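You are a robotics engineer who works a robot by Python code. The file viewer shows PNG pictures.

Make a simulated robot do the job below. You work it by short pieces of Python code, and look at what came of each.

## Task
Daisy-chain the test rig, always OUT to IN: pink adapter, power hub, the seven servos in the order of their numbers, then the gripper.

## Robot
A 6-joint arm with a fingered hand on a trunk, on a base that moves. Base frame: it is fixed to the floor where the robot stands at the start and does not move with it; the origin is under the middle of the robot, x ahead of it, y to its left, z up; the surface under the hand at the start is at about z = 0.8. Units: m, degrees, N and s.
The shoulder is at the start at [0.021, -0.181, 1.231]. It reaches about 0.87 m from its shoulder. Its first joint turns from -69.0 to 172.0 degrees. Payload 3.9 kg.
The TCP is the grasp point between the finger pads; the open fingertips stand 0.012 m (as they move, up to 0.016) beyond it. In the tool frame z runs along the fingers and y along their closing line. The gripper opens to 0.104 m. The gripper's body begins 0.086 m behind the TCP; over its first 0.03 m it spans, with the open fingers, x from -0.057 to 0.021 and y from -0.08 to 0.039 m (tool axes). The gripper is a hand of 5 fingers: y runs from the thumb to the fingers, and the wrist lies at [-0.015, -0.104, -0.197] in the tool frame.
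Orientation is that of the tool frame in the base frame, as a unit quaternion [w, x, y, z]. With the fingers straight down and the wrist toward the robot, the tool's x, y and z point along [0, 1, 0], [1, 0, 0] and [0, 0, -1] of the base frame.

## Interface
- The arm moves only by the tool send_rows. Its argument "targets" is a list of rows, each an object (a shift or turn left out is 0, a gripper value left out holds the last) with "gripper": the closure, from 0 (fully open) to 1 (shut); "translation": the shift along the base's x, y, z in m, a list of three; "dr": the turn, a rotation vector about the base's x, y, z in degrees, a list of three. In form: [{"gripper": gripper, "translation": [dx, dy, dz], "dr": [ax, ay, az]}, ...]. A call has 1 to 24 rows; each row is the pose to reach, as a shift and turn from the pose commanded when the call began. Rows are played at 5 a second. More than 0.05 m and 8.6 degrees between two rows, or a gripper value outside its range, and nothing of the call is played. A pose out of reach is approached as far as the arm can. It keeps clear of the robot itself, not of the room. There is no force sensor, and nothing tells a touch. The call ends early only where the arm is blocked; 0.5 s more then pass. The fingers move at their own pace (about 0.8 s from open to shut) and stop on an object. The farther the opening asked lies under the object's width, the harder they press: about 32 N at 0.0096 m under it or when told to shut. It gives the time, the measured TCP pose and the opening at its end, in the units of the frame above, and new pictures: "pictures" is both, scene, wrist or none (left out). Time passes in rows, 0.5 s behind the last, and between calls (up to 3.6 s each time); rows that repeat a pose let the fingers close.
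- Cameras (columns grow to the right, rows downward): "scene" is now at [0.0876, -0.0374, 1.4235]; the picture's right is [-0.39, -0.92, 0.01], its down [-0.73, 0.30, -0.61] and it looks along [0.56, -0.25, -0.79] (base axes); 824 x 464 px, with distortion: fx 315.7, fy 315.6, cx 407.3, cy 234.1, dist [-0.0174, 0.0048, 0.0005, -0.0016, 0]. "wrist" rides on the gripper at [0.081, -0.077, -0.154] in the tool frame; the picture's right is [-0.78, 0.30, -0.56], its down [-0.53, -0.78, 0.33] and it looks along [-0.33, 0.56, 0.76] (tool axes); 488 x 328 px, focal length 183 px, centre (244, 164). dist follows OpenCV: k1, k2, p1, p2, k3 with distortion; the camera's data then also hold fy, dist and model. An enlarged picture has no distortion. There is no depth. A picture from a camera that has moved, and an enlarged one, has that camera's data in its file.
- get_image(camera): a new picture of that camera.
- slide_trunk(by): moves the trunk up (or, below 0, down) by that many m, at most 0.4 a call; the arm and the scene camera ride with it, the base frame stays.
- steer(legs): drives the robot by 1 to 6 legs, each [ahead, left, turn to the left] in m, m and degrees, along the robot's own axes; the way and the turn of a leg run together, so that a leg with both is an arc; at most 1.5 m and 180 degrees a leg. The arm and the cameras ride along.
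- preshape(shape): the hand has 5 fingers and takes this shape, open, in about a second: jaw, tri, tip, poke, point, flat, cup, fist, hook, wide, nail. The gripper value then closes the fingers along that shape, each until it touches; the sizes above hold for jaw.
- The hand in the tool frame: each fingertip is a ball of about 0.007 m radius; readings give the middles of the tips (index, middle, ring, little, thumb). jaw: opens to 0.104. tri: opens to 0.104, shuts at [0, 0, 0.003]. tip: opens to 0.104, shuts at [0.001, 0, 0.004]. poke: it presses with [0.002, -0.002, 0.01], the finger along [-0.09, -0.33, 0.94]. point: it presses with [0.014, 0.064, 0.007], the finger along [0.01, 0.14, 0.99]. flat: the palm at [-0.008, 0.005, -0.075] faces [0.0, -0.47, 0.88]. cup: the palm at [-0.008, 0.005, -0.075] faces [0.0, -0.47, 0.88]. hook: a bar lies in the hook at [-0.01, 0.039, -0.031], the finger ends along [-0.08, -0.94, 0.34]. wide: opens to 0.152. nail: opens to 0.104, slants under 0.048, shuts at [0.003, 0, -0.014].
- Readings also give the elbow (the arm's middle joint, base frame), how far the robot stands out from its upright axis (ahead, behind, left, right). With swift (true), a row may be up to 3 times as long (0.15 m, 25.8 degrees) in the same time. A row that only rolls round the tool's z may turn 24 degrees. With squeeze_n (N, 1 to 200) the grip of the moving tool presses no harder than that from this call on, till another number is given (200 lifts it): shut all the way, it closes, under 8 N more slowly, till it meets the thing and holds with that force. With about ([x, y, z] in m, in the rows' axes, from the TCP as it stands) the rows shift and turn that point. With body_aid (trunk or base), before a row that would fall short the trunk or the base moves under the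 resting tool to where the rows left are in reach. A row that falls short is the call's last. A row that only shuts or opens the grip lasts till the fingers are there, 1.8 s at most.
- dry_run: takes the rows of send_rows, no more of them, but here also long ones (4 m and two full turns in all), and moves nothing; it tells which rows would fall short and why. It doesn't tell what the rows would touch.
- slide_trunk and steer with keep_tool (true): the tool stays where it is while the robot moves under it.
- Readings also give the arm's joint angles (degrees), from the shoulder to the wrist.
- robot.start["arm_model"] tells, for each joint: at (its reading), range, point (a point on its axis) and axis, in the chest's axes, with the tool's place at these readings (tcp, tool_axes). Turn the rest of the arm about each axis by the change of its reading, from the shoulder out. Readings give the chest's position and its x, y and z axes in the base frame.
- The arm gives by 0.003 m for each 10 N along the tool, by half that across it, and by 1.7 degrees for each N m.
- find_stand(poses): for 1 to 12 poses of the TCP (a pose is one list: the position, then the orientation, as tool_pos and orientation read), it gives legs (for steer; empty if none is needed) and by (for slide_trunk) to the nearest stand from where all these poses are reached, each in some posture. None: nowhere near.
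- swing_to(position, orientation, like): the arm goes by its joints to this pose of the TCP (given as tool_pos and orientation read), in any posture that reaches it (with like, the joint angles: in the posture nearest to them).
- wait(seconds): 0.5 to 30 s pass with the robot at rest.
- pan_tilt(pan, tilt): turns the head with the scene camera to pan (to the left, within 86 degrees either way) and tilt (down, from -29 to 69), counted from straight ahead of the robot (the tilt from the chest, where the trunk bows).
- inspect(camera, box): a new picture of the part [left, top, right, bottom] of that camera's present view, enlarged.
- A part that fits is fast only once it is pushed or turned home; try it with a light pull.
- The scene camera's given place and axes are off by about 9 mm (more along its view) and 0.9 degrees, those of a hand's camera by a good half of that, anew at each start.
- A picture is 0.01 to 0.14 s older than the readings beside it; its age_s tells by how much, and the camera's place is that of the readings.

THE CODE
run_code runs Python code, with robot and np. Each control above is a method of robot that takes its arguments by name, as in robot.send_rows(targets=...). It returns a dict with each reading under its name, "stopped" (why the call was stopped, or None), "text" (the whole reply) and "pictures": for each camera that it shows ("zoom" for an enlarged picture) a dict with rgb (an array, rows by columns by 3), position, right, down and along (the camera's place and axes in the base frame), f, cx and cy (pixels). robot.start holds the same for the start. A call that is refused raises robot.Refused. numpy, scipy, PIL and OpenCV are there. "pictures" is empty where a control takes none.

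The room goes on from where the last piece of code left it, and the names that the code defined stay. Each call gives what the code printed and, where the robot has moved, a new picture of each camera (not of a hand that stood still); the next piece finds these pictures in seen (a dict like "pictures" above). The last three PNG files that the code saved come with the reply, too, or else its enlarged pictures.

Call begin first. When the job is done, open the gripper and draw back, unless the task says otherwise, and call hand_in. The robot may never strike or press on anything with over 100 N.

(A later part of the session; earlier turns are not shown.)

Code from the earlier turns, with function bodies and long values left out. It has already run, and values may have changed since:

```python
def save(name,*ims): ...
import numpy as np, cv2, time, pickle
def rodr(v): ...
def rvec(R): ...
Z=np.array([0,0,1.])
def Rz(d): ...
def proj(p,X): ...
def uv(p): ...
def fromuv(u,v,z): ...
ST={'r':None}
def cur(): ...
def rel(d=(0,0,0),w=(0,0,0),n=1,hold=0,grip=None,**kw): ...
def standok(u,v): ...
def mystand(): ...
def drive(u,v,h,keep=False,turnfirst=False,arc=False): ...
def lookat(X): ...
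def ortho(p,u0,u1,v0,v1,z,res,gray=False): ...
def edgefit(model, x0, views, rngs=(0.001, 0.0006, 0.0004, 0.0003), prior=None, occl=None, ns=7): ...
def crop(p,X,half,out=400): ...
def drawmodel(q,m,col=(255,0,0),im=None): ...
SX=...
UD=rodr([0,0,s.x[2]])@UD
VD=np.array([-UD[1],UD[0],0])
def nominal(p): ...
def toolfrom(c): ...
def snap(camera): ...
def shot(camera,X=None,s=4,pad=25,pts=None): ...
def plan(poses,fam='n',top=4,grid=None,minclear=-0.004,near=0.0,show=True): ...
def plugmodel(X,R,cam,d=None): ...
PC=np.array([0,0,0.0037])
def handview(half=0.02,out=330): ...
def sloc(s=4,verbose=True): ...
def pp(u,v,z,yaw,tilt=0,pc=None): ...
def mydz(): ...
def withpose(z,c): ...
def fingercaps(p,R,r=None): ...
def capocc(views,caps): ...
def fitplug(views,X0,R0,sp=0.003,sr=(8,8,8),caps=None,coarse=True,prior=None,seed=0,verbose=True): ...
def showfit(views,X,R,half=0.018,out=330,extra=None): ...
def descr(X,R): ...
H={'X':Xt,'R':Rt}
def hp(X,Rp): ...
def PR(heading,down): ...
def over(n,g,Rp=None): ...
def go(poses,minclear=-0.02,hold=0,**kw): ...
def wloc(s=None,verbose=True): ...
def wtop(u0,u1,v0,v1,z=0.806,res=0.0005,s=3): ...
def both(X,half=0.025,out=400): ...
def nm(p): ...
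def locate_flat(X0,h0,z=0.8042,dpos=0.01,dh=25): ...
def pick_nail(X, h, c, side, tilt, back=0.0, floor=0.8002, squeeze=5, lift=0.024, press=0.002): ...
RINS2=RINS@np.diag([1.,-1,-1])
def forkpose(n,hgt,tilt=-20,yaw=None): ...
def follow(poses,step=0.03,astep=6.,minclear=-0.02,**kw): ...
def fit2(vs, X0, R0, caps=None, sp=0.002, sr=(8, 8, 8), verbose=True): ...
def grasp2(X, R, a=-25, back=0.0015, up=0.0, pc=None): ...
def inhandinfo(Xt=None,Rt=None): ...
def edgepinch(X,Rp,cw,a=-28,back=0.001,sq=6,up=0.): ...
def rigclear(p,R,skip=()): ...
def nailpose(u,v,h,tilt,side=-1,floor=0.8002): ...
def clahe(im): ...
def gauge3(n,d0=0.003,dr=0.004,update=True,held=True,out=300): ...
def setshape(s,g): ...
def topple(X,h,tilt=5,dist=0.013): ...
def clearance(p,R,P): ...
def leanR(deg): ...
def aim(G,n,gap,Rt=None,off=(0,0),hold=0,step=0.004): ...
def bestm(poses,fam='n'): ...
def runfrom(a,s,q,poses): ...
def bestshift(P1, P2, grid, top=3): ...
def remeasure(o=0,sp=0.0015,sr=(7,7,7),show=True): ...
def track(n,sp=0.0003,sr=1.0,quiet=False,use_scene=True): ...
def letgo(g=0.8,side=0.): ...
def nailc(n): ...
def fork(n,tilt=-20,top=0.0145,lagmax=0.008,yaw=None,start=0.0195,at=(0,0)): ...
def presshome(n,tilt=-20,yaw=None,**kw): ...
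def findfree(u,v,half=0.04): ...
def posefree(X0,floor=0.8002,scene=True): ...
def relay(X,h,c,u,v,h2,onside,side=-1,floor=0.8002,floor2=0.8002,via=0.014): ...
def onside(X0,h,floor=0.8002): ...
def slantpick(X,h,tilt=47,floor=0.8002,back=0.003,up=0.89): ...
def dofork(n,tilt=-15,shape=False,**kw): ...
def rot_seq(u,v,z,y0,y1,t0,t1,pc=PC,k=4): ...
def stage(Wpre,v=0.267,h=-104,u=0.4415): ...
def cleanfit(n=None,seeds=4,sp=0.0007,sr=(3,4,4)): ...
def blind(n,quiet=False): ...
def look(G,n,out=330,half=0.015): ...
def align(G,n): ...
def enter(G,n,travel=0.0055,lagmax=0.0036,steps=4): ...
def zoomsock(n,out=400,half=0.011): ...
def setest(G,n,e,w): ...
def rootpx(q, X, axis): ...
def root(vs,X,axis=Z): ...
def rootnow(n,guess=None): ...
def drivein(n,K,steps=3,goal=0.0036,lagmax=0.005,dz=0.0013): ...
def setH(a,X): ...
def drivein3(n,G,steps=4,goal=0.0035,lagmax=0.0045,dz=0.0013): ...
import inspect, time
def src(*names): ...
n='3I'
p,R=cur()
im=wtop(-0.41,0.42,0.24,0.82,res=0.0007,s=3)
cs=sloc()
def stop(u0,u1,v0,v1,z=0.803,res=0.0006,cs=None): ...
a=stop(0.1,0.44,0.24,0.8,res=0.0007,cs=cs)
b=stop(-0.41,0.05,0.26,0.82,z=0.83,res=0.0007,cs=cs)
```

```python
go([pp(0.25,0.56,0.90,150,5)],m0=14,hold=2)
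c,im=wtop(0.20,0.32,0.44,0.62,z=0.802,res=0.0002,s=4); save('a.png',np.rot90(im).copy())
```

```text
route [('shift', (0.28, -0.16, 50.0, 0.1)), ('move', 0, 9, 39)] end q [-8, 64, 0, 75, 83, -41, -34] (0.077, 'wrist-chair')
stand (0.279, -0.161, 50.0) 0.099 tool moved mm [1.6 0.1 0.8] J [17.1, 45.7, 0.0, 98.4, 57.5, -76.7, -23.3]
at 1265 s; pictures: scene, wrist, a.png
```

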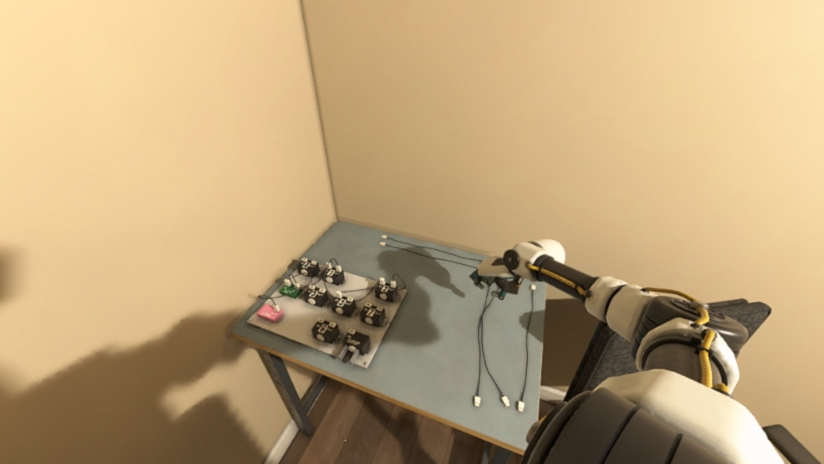

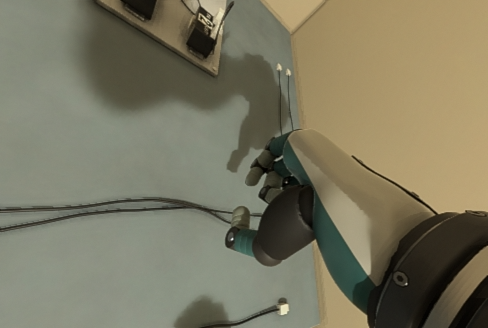

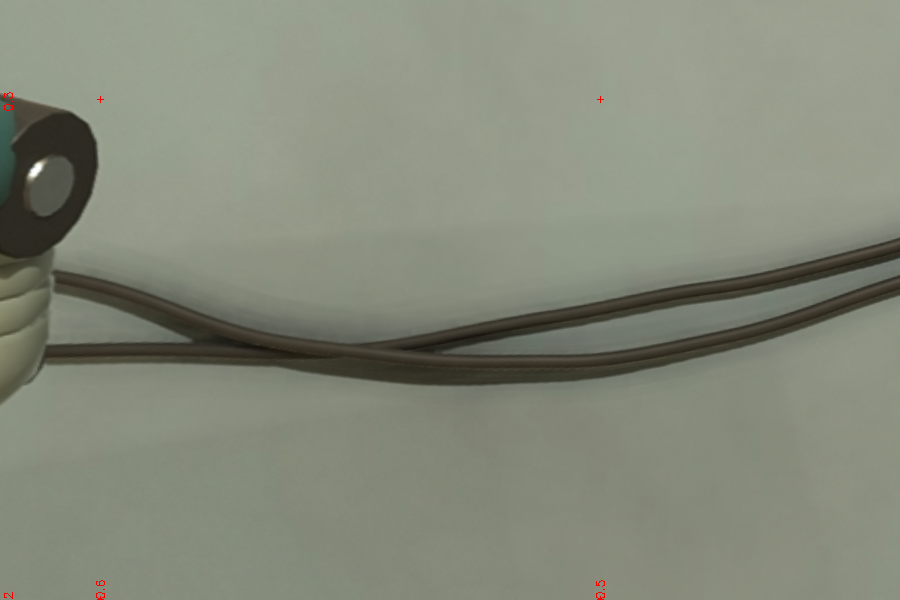

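```python
u_,v_,h_=0.283,0.686,-25
go([pp(u_,v_,0.865,h_+180,5)],tail=[pp(u_,v_,0.808,h_+180,5)],m0=14,hold=2,minclear=0.0)
X,h,im,c=locate_flat(fromuv(u_,v_,0.804),h_); print(uv(X),h,ST['r']['grip_width'],rigclear(*nailpose(*uv(X)[:2],h,5)))
c2,im2=wtop(0.22,0.34,0.63,0.76,z=0.804,res=0.0003,s=4); save('a.png',im,im2)
```

```text
route [('move', 0, 2, 99), ('shift', (0.24, -0.04, 10.0, -0.08)), ('move', 2, 5, 28)] end q [61, 15, 0, 47, 41, -82, -66] (0.021, 'wrist-chair')
stand (0.24, -0.04, 9.8) -0.077 tool moved mm [0.9 1.6 1.9] J [45.9, 15.2, 0.0, 89.6, 40.8, -100.3, -42.0]
plug [282.5 680.4 804.2] heading -29.3 {'n': 91, 'vis': 97, 'inl': 75, 'med': 0.35}
[0.2825 0.6804 0.8042] -29.319290521358464 0.0232 (0.0233, 'thumb-table')
at 1278 s; pictures: scene, wrist, a.png
```

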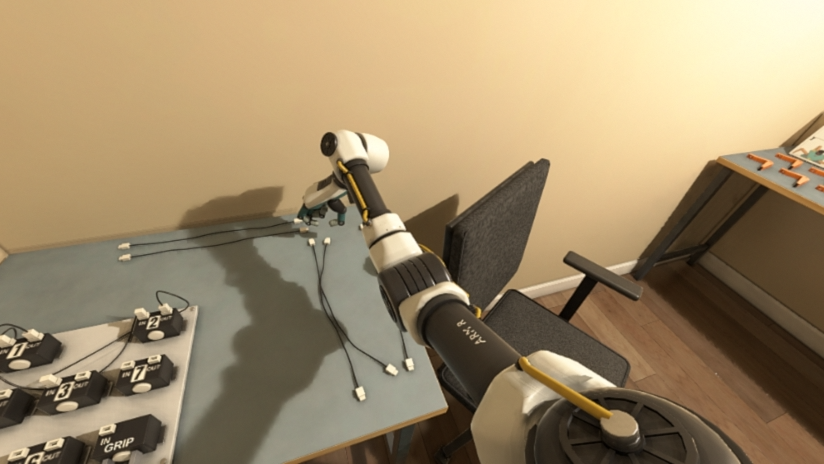

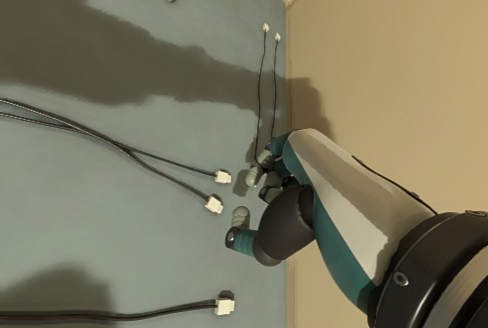

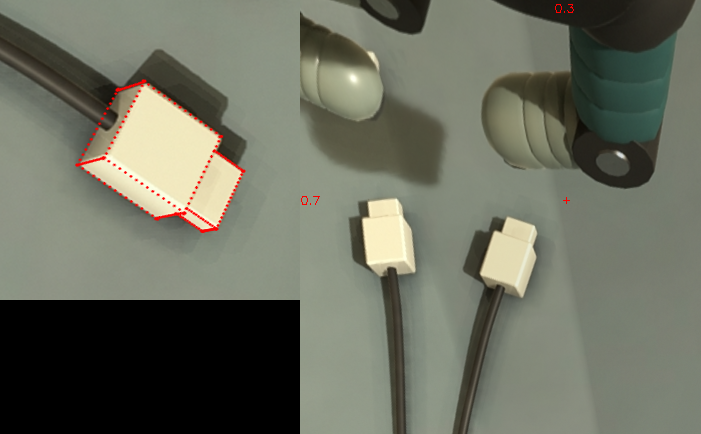

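```python
im=pick_nail(X,h,c,-1,5); rel(0.02*Z-0.005*VD,n=3,hold=2); 
p,R=cur(); vs,cr,cw=both(p+R@H['X'],0.04,400); save('a.png',im); save('b.png',cr[0]['rgb'],cr[1]['rgb'])
```

```text
down: read-target [-2.6  1.8  3.6]
width [0.0086] 0.0073 [0.0038, 0.0066, -0.0143] [0.0031, -0.0161, -0.015]
loc [None, (14, 0.06)]
at 1285 s; pictures: scene, wrist, a.png, b.png
```

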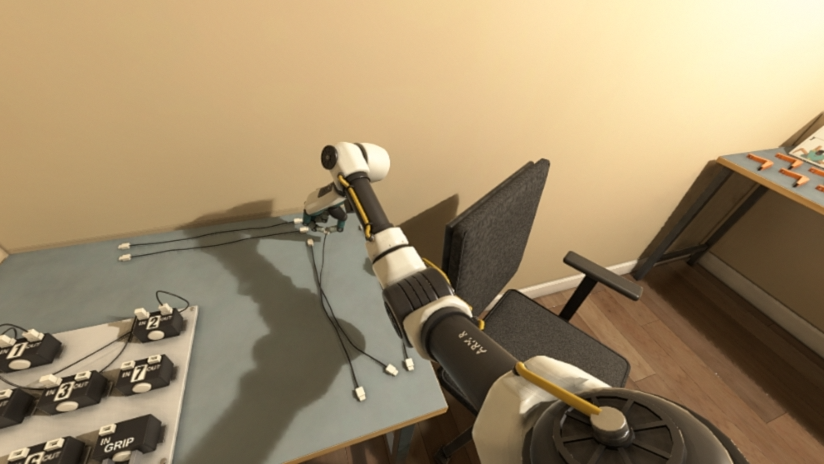

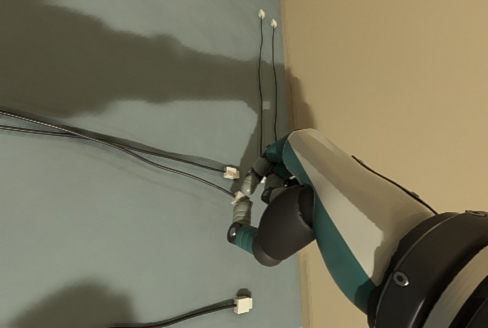

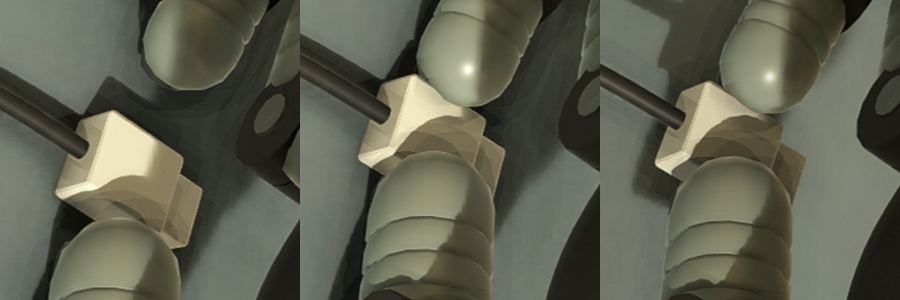

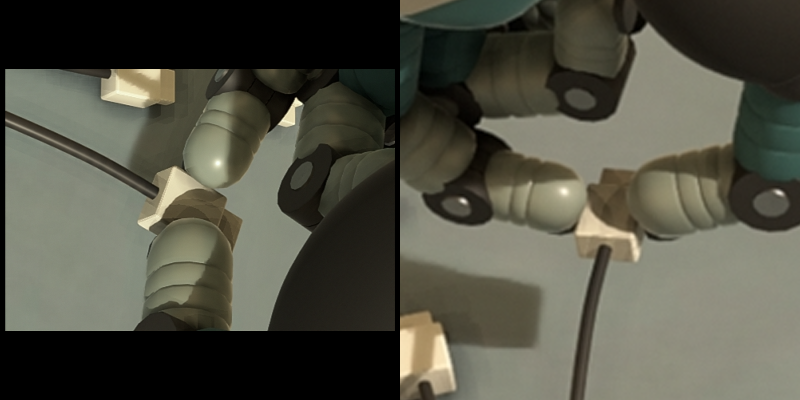

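```python
go([pp(0.27,0.63,0.93,148,15),pp(0.255,0.52,1.09,130,35)],tail=[pp(0.23,0.42,1.21,110,50),pp(0.14,0.42,1.21,110,50)],m0=12,minclear=0.0)
a=handview(0.04,350); save('a.png',a); print(ST['r']['grip_width'])
```

```text
route [('move', 0, 5, 13), ('shift', (0.2, -0.2, 30.0, 0.1)), ('move', 5, 11, 12)] end q [40, -2, 0, 100, -47, -95, -31] (0.04, 'wrist-chair')
stand (0.201, -0.2, 30.4) 0.096 tool moved mm [ 4.   2.1 -0.5] J [47.4, 37.7, 0.0, 39.2, 47.0, -58.8, -65.3]
0.006
at 1296 s; pictures: scene, wrist, a.png
```

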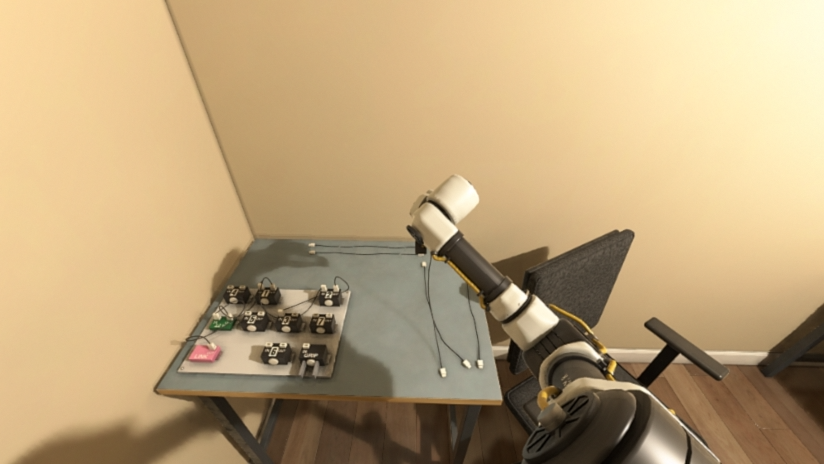

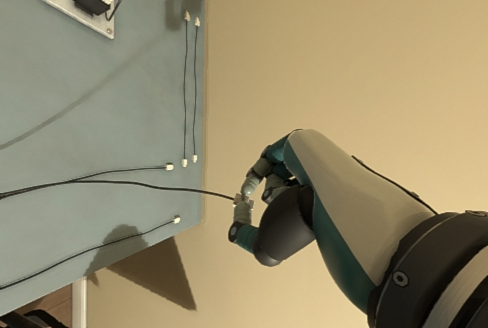

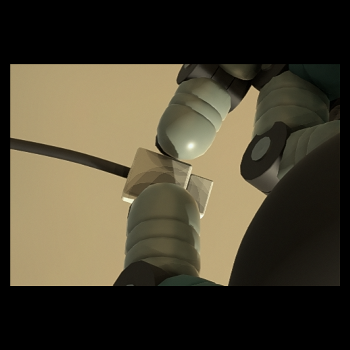

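```python
go([pp(0.24,0.42,1.20,110,50),pp(0.20,0.42,1.21,110,50)],tail=[pp(0.14,0.42,1.21,110,50)],m0=10,minclear=0.0,hold=1)
def handfit(a0s=(-100,-85,-70,-55),X0=(0.003,-0.002,-0.0085)):
    cw=nominal(snap('wrist')); p,R=toolfrom(cw); v=withpose(shot('wrist',p+R@np.array(X0),s=6,pad=5),cw); res=[]
    for a0 in a0s:
        setH(a0,list(X0)); X_,R_,info=fitplug([v],p+R@H['X'],R@H['R'],sp=0.0015,sr=(8,8,8),caps=fingercaps(p,R),verbose=False)
        res.append((info['inl']/max(info['vis'],1)-0.3*(info['med'] or 1),X_,R_,info))
    res.sort(key=lambda x:-x[0]); _,X_,R_,info=res[0]; H['X'],H['R']=R.T@(X_-p),R.T@R_; print(info,[round(r_[0],2) for r_ in res]); inhandinfo()
    return showfit([v],X_,R_,0.02,400)
save('a.png',handfit())
```

```text
route [('move', 0, 8, 11)] end q [40, -2, 0, 101, -47, -95, -32] (0.222, 'thumb-chair')
{'n': 57, 'vis': 63, 'inl': 36, 'med': 0.31} [0.48, 0.46, 0.43, 0.43]
in tool [ 3.2 -2.  -4.2] a -113.8 yaw -3.2 roll 8.4 | tips in plug frame [ 2.1  7.7 10.5] [  3.9 -13.4   7. ] w 0.0054
at 1299 s; pictures: scene, wrist, a.png
```

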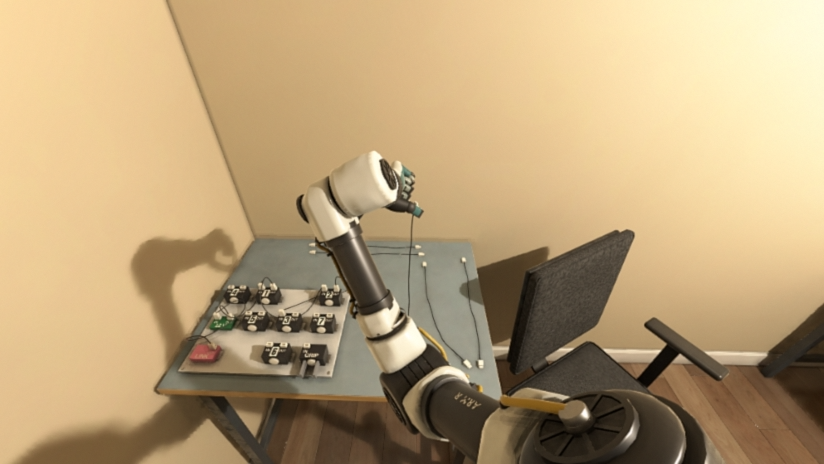

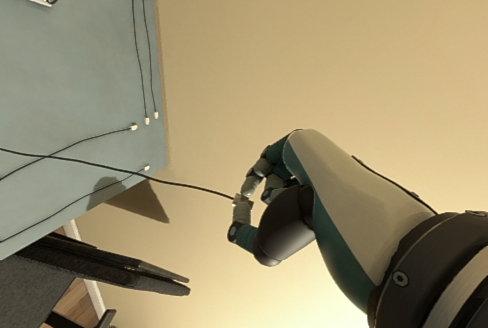

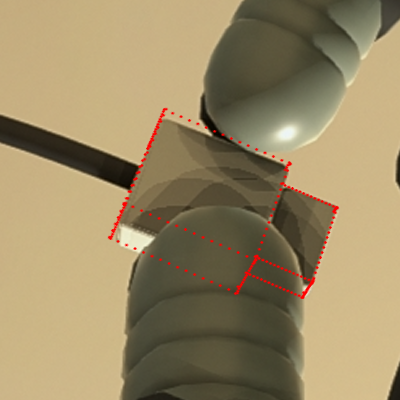

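```python
setH(-85,[0.003,-0.0015,-0.0085]); pt,Rt=hp(fromuv(0.4415,0.267,0.7965),PR(-104,20))
go([pp(0.14,0.42,1.21,110,50),pp(0.13,0.39,1.17,105,50),pp(0.25,0.32,1.08,90,38),pp(0.39,0.28,0.92,80,15)],tail=[(pt+0.03*Z,Rt),(pt,Rt)],m0=10,endm=18)
save('a.png',handfit((-130,-115,-100,-85)))
```

```text
route [('move', 0, 9, 10), ('shift', (0.32, -0.28, 30.0, 0.1)), ('move', 9, 18, 19)] end q [-24, 34, 0, 95, 4, -38, 70] (0.029, 'thumb-table')
stand (0.318, -0.283, 30.0) 0.097 tool moved mm [-0.7  2.2 -3.3] J [34.5, -5.6, 0.0, 87.0, -53.1, -93.9, -1.1]
{'n': 63, 'vis': 70, 'inl': 55, 'med': 0.19} [0.73, 0.73, 0.68, 0.53]
in tool [ 3.1 -2.8 -5.1] a -120.9 yaw -2.3 roll -12.7 | tips in plug frame [ 3.2 11.8  5.7] [  6.6 -11.   10.6] w 0.0065
at 1312 s; pictures: scene, wrist, a.png
```

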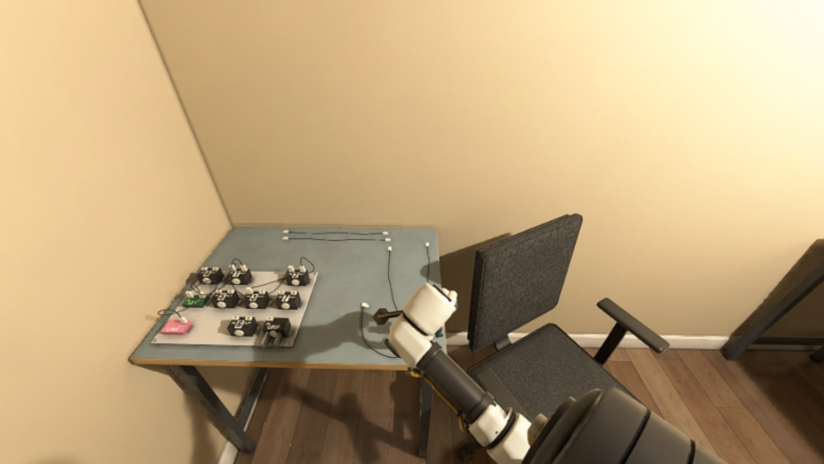

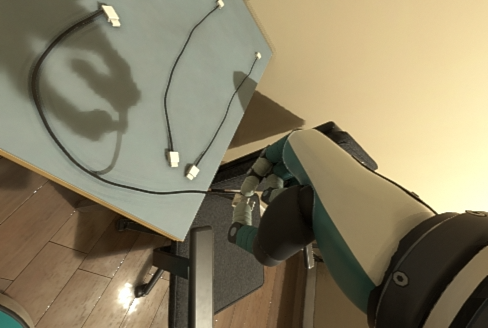

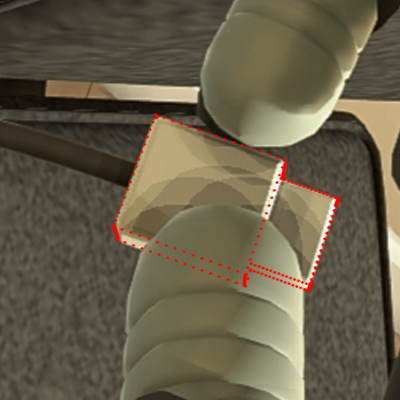

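```python
setH(-102,[0.003,-0.0025,-0.006]); pt,Rt=hp(fromuv(0.4415,0.272,0.7975),PR(-104,18))
go([(pt+0.03*Z,Rt)],tail=[(pt,Rt)],m0=10,endm=15)
follow([(pt,Rt)],step=0.008,hold=2,minclear=-0.02)
a=handfit((-130,-115,-100,-85)); p,R=cur(); print(descr(p+R@H['X'],R@H['R']))
vs,cr,cw=both(p+R@H['X'],0.05,400); save('a.png',a,cr[0]['rgb'],cr[1]['rgb'])
```

```text
route [('move', 0, 7, 34)] end q [-28, 39, 0, 90, 14, -19, 75] (0.036, 'thumb-table')
{'n': 46, 'vis': 58, 'inl': 36, 'med': 0.2} [0.56, 0.56, 0.53, 0.41]
in tool [ 3.8 -2.4 -5.1] a -109.1 yaw 0.4 roll 3.3 | tips in plug frame [2.  9.5 8.1] [  4.8 -14.    8.5] w 0.0058
plug uv [441.1 271.8 796.7] heading -103.5 pitchdown 10.9 roll -3.2
loc [None, (27, 0.07)]
at 1316 s; pictures: scene, wrist, a.png
```

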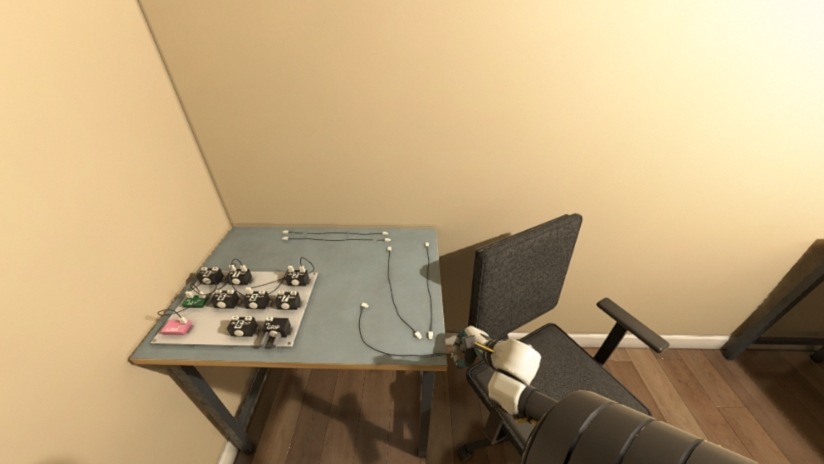

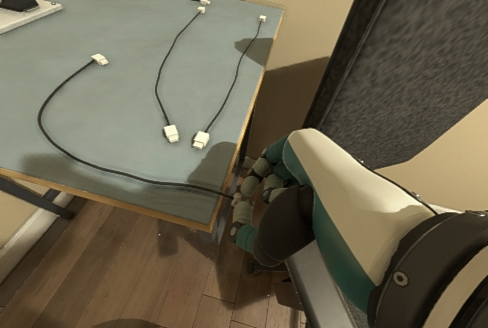

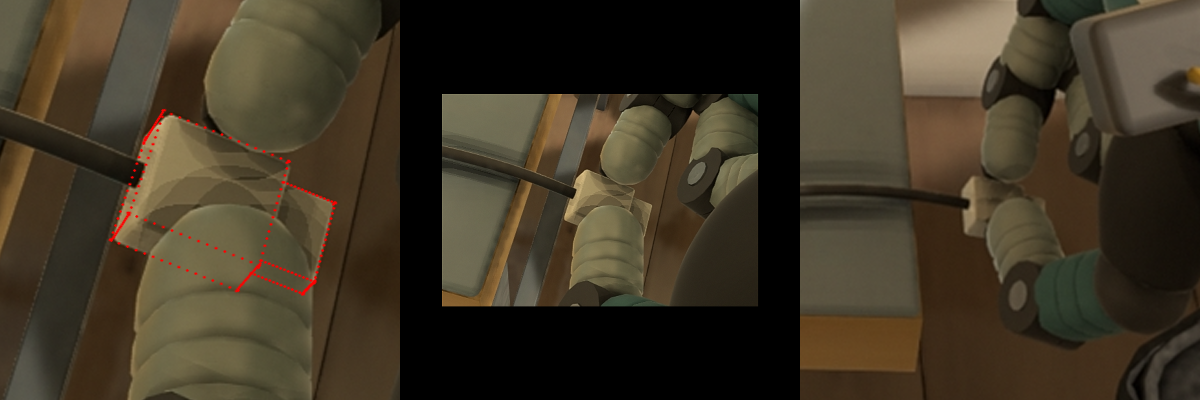

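```python
def stage2(v=0.272,h=-104,u=0.4415):
    rel(grip=0.76,hold=4); rel(0.04*Z,n=4)
    go([pp(0.405,v+0.01,0.88,h+180,35,PC)],tail=[pp(u,v,0.792,h+180,37,PC)],m0=12,endm=22); setshape('tip',0.76)
    follow([pp(0.405,v+0.012,0.84,h+180,37,PC)],hold=2); lookat(fromuv(0.2,0.35,0.8))
stage2()
Xe=fromuv(0.4405,0.272,0.794)
vs,cr,cw=both(Xe,0.03,330); X,Rp,off,im=fit2(vs,Xe,PR(-106,25),fingercaps(*toolfrom(cw)),sp=0.0025,sr=(12,10,10)); save('a.png',im,cr[1]['rgb'])
```

```text
route [('move', 0, 10, 23)] end q [0, 11, 0, 77, -40, -75, 42] (0.015, 'thumb-table')
loc [None, (27, 0.06)]
plug uv [439.3 273.2 797.6] heading -90.5 pitchdown 15.4 roll 2.1 off [ 0.2 -1.3  0. ] {'n': 149, 'vis': 160, 'inl': 138, 'med': 0.23}
at 1327 s; pictures: scene, wrist, a.png
```

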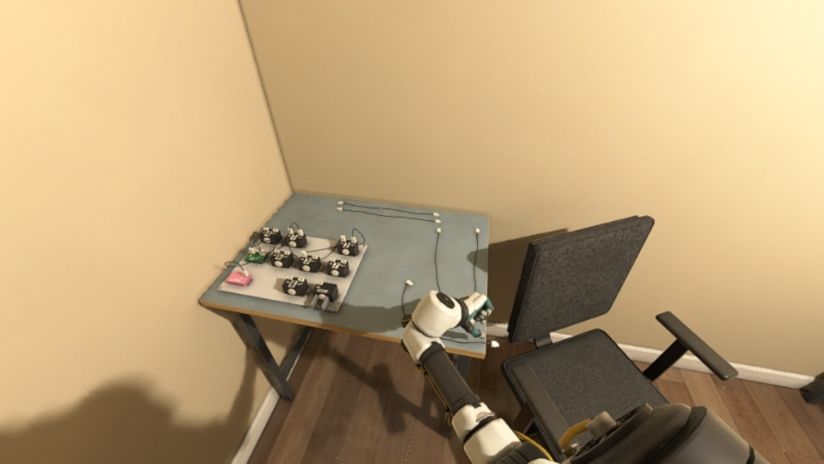

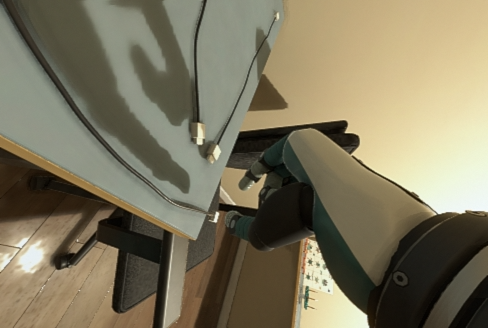

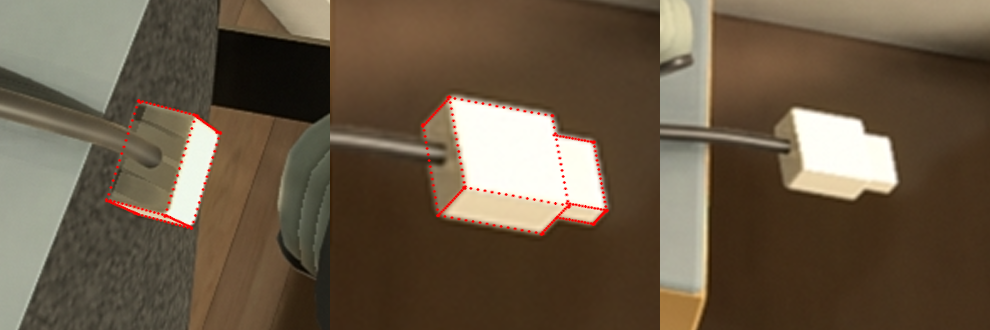

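```python
pg,Rg=grasp2(X,Rp,-28,0.0,0); print(uv(pg),rigclear(pg,Rg),clearance(pg,Rg,np.array([[0,0,3.]]*6)))
a=stop(0.0,0.44,0.23,0.55,res=0.0006); save('a.png',a)
n='3O'; setH(-28,[0.002,0,0.004]); print(H)
po,Ro=over(n,0.02,RINS2); print(uv(po),Ro)
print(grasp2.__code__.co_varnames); src('grasp2')
grid=[(u,v,h,dz) for u in (0.08,0.12,0.16,0.2) for v in (-0.05,-0.08,-0.12) for h in (45,52,58,65,72) for dz in (-0.08,-0.03,0.02,0.07) if standok(u,v)]
out=plan([over(n,0.08,RINS2),over(n,0.0,RINS2),forkpose(n,0.01,-15)],grid=grid,top=5)
```

```text
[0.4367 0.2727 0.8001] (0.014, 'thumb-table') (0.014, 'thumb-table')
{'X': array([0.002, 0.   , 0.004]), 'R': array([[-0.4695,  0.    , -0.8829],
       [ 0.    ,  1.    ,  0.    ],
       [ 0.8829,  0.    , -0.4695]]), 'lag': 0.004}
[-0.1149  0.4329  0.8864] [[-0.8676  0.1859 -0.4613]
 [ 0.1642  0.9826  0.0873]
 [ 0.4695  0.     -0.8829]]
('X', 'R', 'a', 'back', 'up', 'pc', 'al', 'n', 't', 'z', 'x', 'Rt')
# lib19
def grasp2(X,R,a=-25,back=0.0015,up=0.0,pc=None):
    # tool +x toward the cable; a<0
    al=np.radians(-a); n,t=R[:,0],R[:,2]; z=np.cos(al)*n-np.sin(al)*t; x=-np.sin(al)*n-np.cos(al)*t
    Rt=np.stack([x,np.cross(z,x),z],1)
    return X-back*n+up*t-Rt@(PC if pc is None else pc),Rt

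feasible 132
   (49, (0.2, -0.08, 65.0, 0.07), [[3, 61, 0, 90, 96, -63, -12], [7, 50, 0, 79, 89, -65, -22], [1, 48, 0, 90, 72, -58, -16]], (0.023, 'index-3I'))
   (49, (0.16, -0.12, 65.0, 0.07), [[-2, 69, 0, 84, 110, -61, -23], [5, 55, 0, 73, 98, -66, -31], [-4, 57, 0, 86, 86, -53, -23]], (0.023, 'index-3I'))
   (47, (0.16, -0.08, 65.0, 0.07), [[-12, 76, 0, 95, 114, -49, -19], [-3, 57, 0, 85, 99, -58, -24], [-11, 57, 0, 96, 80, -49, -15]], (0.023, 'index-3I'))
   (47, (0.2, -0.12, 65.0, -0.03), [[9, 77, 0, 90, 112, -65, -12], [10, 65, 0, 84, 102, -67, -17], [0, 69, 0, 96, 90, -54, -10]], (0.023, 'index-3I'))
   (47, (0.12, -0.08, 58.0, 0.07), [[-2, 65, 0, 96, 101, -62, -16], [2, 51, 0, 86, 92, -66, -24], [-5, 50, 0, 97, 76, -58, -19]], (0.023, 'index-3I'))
at 1327 s; pictures: a.png
```

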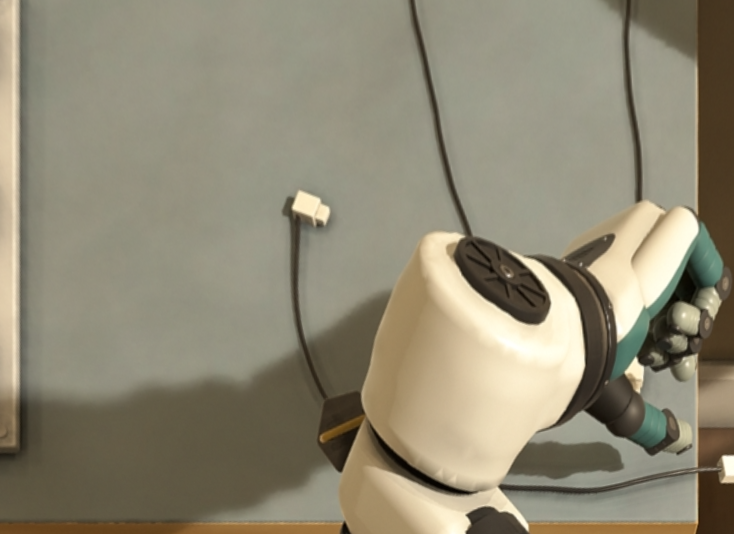

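```python
def rigid(pose,s0,s1):
    a=fromuv(s0[0],s0[1],0); b=fromuv(s1[0],s1[1],0); Rr=Rz(s1[2]-s0[2]); return (b+Rr@(pose[0]-a),Rr@pose[1])
def carrytest(P1,s1,P2):
    s0=np.array(list(mystand())+[mydz()]); m1,q,a=runfrom(cur(),s0,np.array(ST['r']['joint angles'],float),P1); b=rigid(a,s0,s1)
    m2,q2,_=runfrom(b,np.array(list(s1)+[s0[3]]),q,P2); print(s1,'m1 %.0f m2 %.0f'%(m1,m2),'tool after drive',np.round(uv(b[0]),3),np.round(q).astype(int),np.round(q2).astype(int)); return m2
P1=[(pg,Rg),pp(0.42,0.285,0.88,92,38),pp(0.39,0.29,1.0,100,20)]
for s1 in [(0.2,-0.10,60),(0.2,-0.10,65),(0.16,-0.11,58),(0.16,-0.11,63),(0.13,-0.09,58)]:
    carrytest(P1,s1,[pp(-0.09,0.43,0.97,155,-10),over(n,0.05,RINS2),over(n,0.0,RINS2)])
```

```text
(0.2, -0.1, 60) m1 18 m2 23 tool after drive [-0.019  0.439  0.987] [ -5  36   0 121   2 -89  26] [ 22  38   0  62  78 -74 -33]
(0.2, -0.1, 65) m1 18 m2 13 tool after drive [-0.065  0.417  0.987] [ -5  36   0 121   2 -89  26] [ 13  46   0  67  87 -69 -31]
(0.16, -0.11, 58) m1 18 m2 23 tool after drive [-0.04   0.436  0.987] [ -5  36   0 121   2 -89  26] [ 19  40   0  64  81 -75 -34]
(0.16, -0.11, 63) m1 18 m2 -1 tool after drive [-0.086  0.416  0.987] [ -5  36   0 121   2 -89  26] [ 10  48   0  69  91 -69 -33]
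(0.13, -0.09, 58) m1 18 m2 -1 tool after drive [-0.07   0.456  0.987] [ -5  36   0 121   2 -89  26] [-66 126   0  82  59  46  60]
at 1327 s; pictures: none, as the robot has not moved
```

```python
a=edgepinch(X,Rp,cw,-28,back=0.0,sq=5.5); save('a.png',a,handview(0.025,330)); inhandinfo()
```

```text
err [-0.2  0.7  0.2] [ 0.1 -0.   0.3] 41 78
width 0.0075 0.007 [0.0018, 0.0115, 0.0027] [0.0001, -0.0112, 0.0032]
in tool [ 0.1 -0.7  3.9] a -28.1 yaw -0.3 roll -0.0 | tips in plug frame [-2.  12.2 -1. ] [ -0.6 -10.5   0.3] w 0.007
at 1333 s; pictures: scene, wrist, a.png
```

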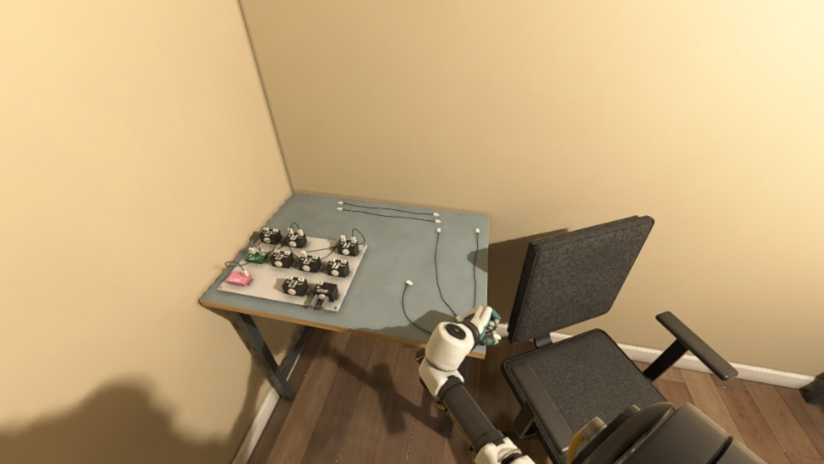

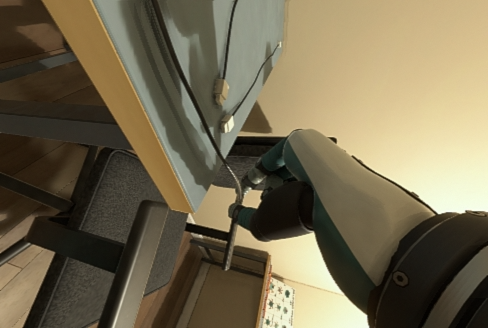

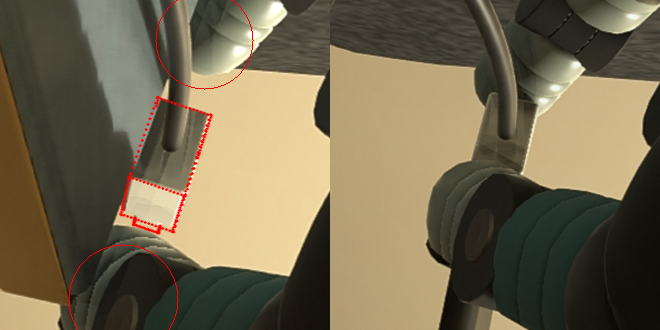

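```python
follow(P1[1:],step=0.04,astep=8)
drive(0.16,-0.11,58,arc=True); print(mystand(),uv(cur()[0]),ST['r']['grip_width'])
follow([pp(-0.09,0.43,0.97,155,-10),over(n,0.05,RINS2),over(n,0.02,RINS2)],step=0.04,astep=8)
lookat(SX[n]*0.6+0.4*fromuv(-0.18,0.42,0.84)); G=remeasure(); save('a.png',G['im']); print(uv(G['tip']-SX[n])*1000)
```

```text
(0.16, -0.1, 57.1) [-0.034   0.4403  0.9881] 0.0063
{'n': 65, 'vis': 81, 'inl': 51, 'med': 0.2}
in tool [-1.8  3.   7.1] a -33.2 yaw -5.2 roll 1.7 | tips in plug frame [-4.   8.7 -0.5] [ -4.2 -14.3  -0.4] w 0.0062
[-1.9452  2.7954 17.4078]
at 1342 s; pictures: scene, wrist, a.png
```

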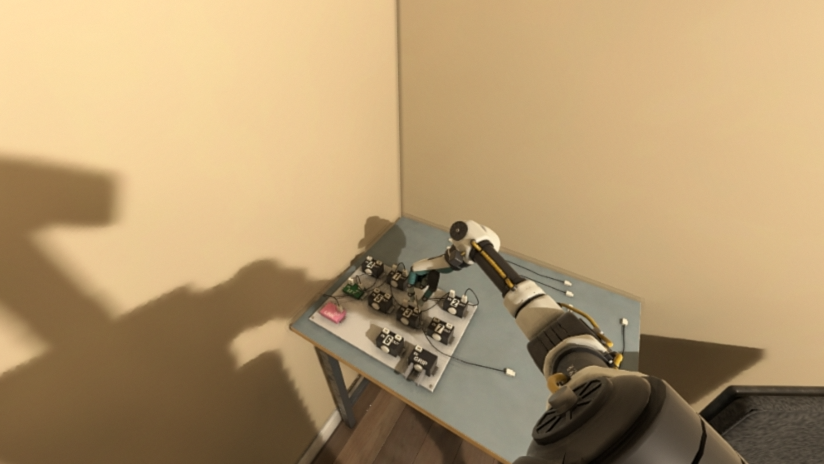

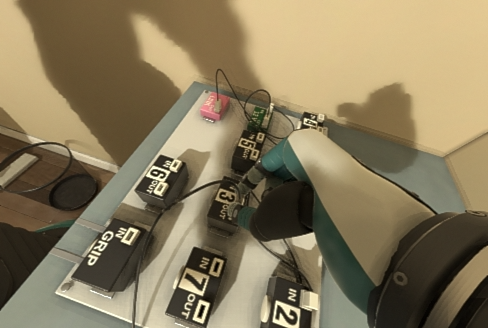

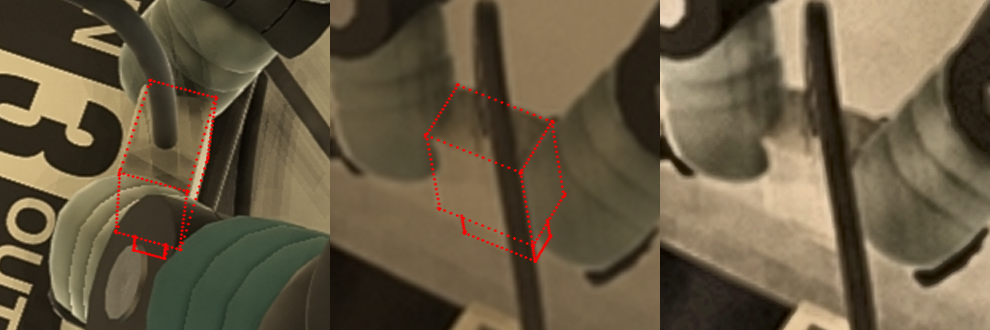

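```python
aim(G,n,0.008,leanR(1),hold=1); G=cleanfit(n,sp=0.0012); save('a.png',G['im'])
```

```text
0.60 [-0.78 -1.3   7.4 ] [0.7 0.  1. ] {'n': 72, 'vis': 86, 'inl': 59, 'med': 0.28}
  0.53 [-0.88 -1.02  6.66] [-0.2 -1.2  5.3] {'n': 74, 'vis': 85, 'inl': 53, 'med': 0.31}
  0.51 [-0.87 -1.05  6.69] [-0.3 -1.1  5.2] {'n': 75, 'vis': 85, 'inl': 52, 'med': 0.33}
  0.50 [-0.88 -1.05  6.71] [-0.3 -1.   5.1] {'n': 72, 'vis': 85, 'inl': 50, 'med': 0.31}
in tool [-1.9  3.4  7.3] a -32.7 yaw -5.1 roll 2.6 | tips in plug frame [-4.1  8.3 -0.5] [ -4.4 -14.7  -0.7] w 0.0062
at 1343 s; pictures: scene, wrist, a.png
```

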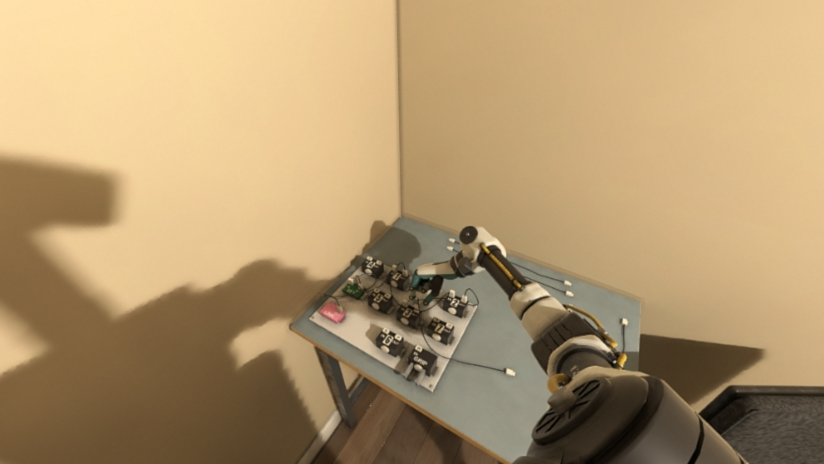

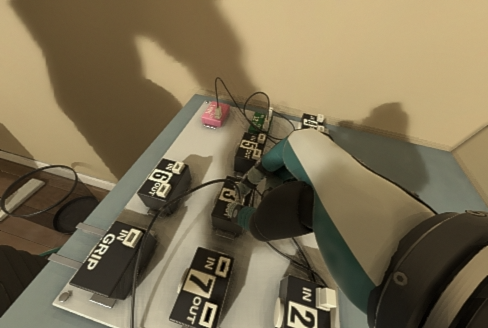

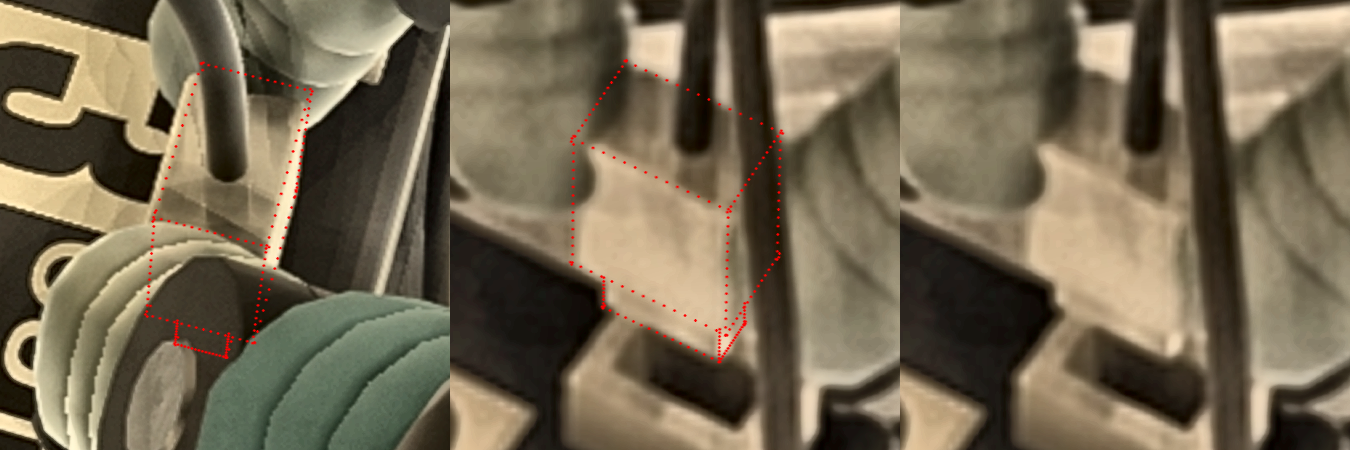

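```python
T0=G['X']-G['Rp']@[0.007,0,0]; print('model root',uv(T0-SX[n])*1000)
T,res,sc,im=root(G['vs'],T0+0.0008*UD); print(uv(T-SX[n])*1000,res,sc); 
def withroot(G,n,T,sr=(2,2,2)):
    # refit with the root fixed
    vs=G['vs']; p,R=G['p'],G['R']; R0=G['Rp']; caps=fingercaps(p,R)
    def pose(y): Rp=R0@rodr(y[3:6]); return T+y[:3]+Rp@[0.007,0,0],Rp
    mod=lambda y,i:plugmodel(*pose(y),vs[i]['position'])
    y,info=edgefit(mod,np.zeros(6),vs,rngs=(0.0006,0.0004,0.0003),prior=lambda y:np.r_[y[:3]/0.00004,y[3:6]/0.1],occl=capocc(vs,caps)); info.pop('sd',None)
    X,Rp=pose(y); H['X'],H['R']=R.T@(X-p),R.T@Rp; tip=X+Rp@[0.013,0,0]; e=uv(tip-SX[n]); w=uv(np.degrees(rvec(Rp@RINS2.T))); print('nose',np.round(e*1000,2),'rot',np.round(w,1),'droot',np.round(y[:3]*1000,2),info); inhandinfo()
    G=dict(G,e=e,w=w,tip=tip,X=X,Rp=Rp,d=-e[2]); qs=[crop(v,X+0.003*Rp[:,0],0.015,450) for v in vs]
    G['im']=np.concatenate([drawmodel(q,plugmodel(X,Rp,q['position']),im=clahe(q['rgb'])) for q in qs]+[clahe(qs[1]['rgb'])],1); return G
G2=withroot(G,n,T); save('a.png',G2['im']); save('b.png',im)
```

```text
model root [-0.7656 -1.5428 27.3942]
[ 0.5838 -1.8345 28.1706] [0. 0.] [0.92, 0.98]
nose [ 0.59 -1.62  7.94] rot [ 0.6 -0.  -4. ] droot [ 0.01  0.01 -0.23] {'n': 56, 'vis': 75, 'inl': 40, 'med': 0.25}
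in tool [-1.4  2.1  6.8] a -32.6 yaw -5.2 roll -2.4 | tips in plug frame [-3.6  9.5 -1. ] [ -3.8 -13.3   0.8] w 0.0062
at 1343 s; pictures: a.png, b.png
```

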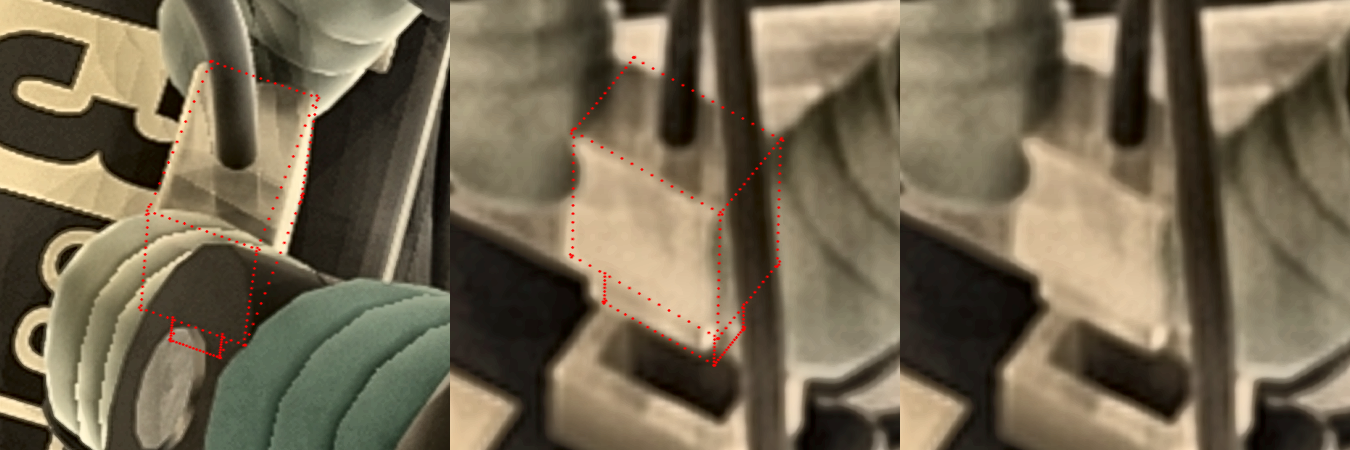

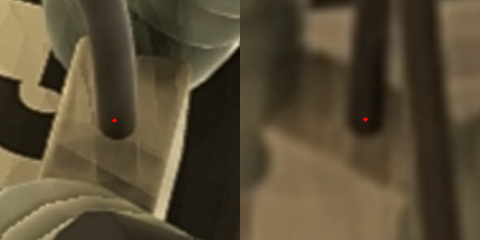

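```python
def setroot(G,n,T,w):
    Rp=rodr(np.radians(w[0]*UD+w[1]*VD+w[2]*Z))@RINS2; X=T+Rp@[0.007,0,0]; p,R=G['p'],G['R']; vs=G['vs']
    H['X'],H['R']=R.T@(X-p),R.T@Rp; tip=X+Rp@[0.013,0,0]; e=uv(tip-SX[n]); print('nose',np.round(e*1000,2))
    G=dict(G,e=e,w=np.array(w),tip=tip,X=X,Rp=Rp,d=-e[2]); qs=[crop(v,X+0.003*Rp[:,0],0.015,450) for v in vs]
    G['im']=np.concatenate([drawmodel(q,plugmodel(X,Rp,q['position']),im=clahe(q['rgb'])) for q in qs]+[clahe(qs[1]['rgb'])],1); return G
G2=setroot(G,n,T,(2,2.6,-1)); save('a.png',G2['im'])
```

```text
nose [-0.32 -1.13  8.2 ]
at 1343 s; pictures: a.png
```

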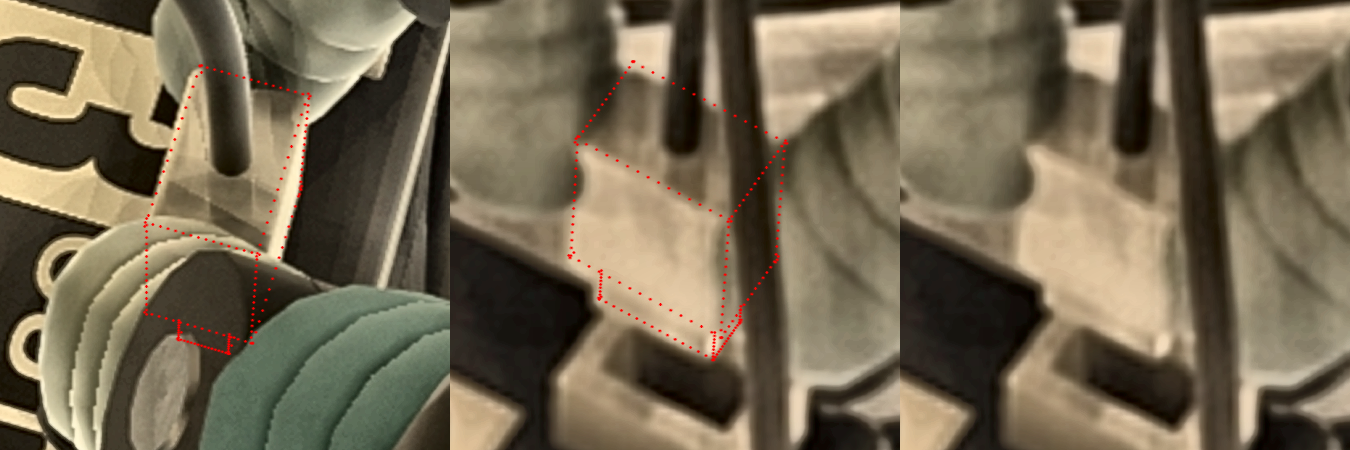

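```python
aim(G2,n,0.0035,leanR(1.5),hold=0); G=blind(n); G=align(G,n); save('a.png',G['im'])
T0=G['X']-G['Rp']@[0.007,0,0]; T,res,sc,im=root(G['vs'],T0); print('model',uv(T0-SX[n])*1000,'seen',uv(T-SX[n])*1000,res,sc)
```

```text
3O nose [-0.54  0.28  4.28] rot [ 1.3 -0.1 -0. ] (19, 0.11)
3O nose [ 0.39 -0.12  2.21] rot [ 1.4 -0.1 -0. ] (19, 0.11)
3O nose [ 0.25 -0.1   2.16] rot [ 1.4 -0.1 -0. ] (19, 0.1)
model [ 0.2257 -0.5838 22.1566] seen [ 0.0846 -0.6306 21.8358] [0.0001 0.0001] [0.93, 0.6]
at 1344 s; pictures: scene, wrist, a.png
```

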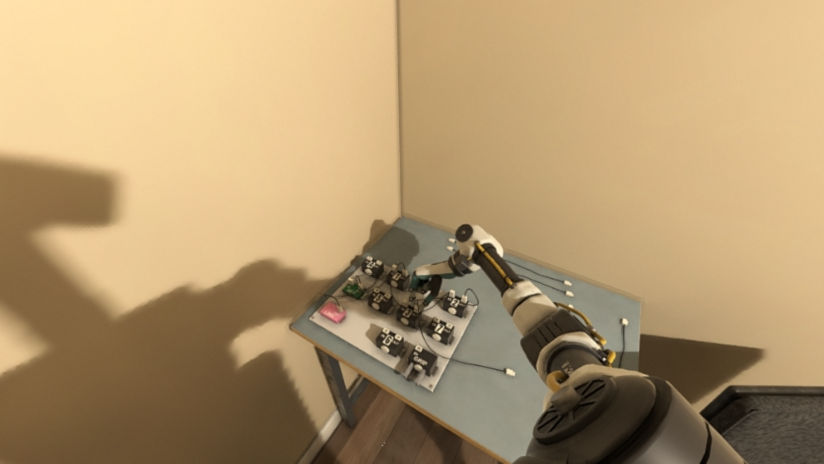

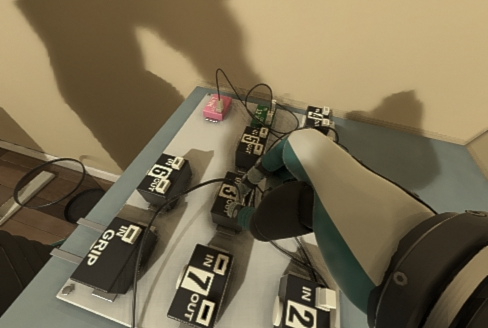

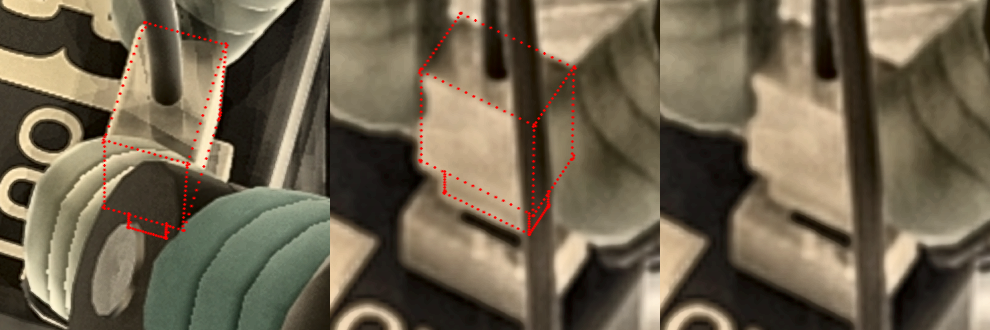

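```python
G['e']=G['e']-np.array([0.0002,0,0]); G=enter(G,n,steps=1); K=rootnow(n,SX[n]+0.018*Z); save('a.png',G['seq'],K['im']); save('b.png',G['im'])
```

```text
3O nose [-0.16  0.48 -1.41] rot [ 1.4 -0.  -0. ] (19, 0.11)
      lag -0.0
3O nose [-0.09 -0.14 -1.81] rot [ 1.4 -0.  -0. ] (19, 0.11)
      lag 1.1
3O depth 1.3 rot [ 1.4  0.9 -0.2] q 0.70 w 0.0052 pinch [ 2.3 -1.3 15.3]
root [ 0.8 -0.7 19.2] depth 0.8 res 0.00 [0.88, 1.1] pinch [ 2.3 -1.3 15.3] 0.0052
at 1347 s; pictures: scene, wrist, a.png, b.png
```

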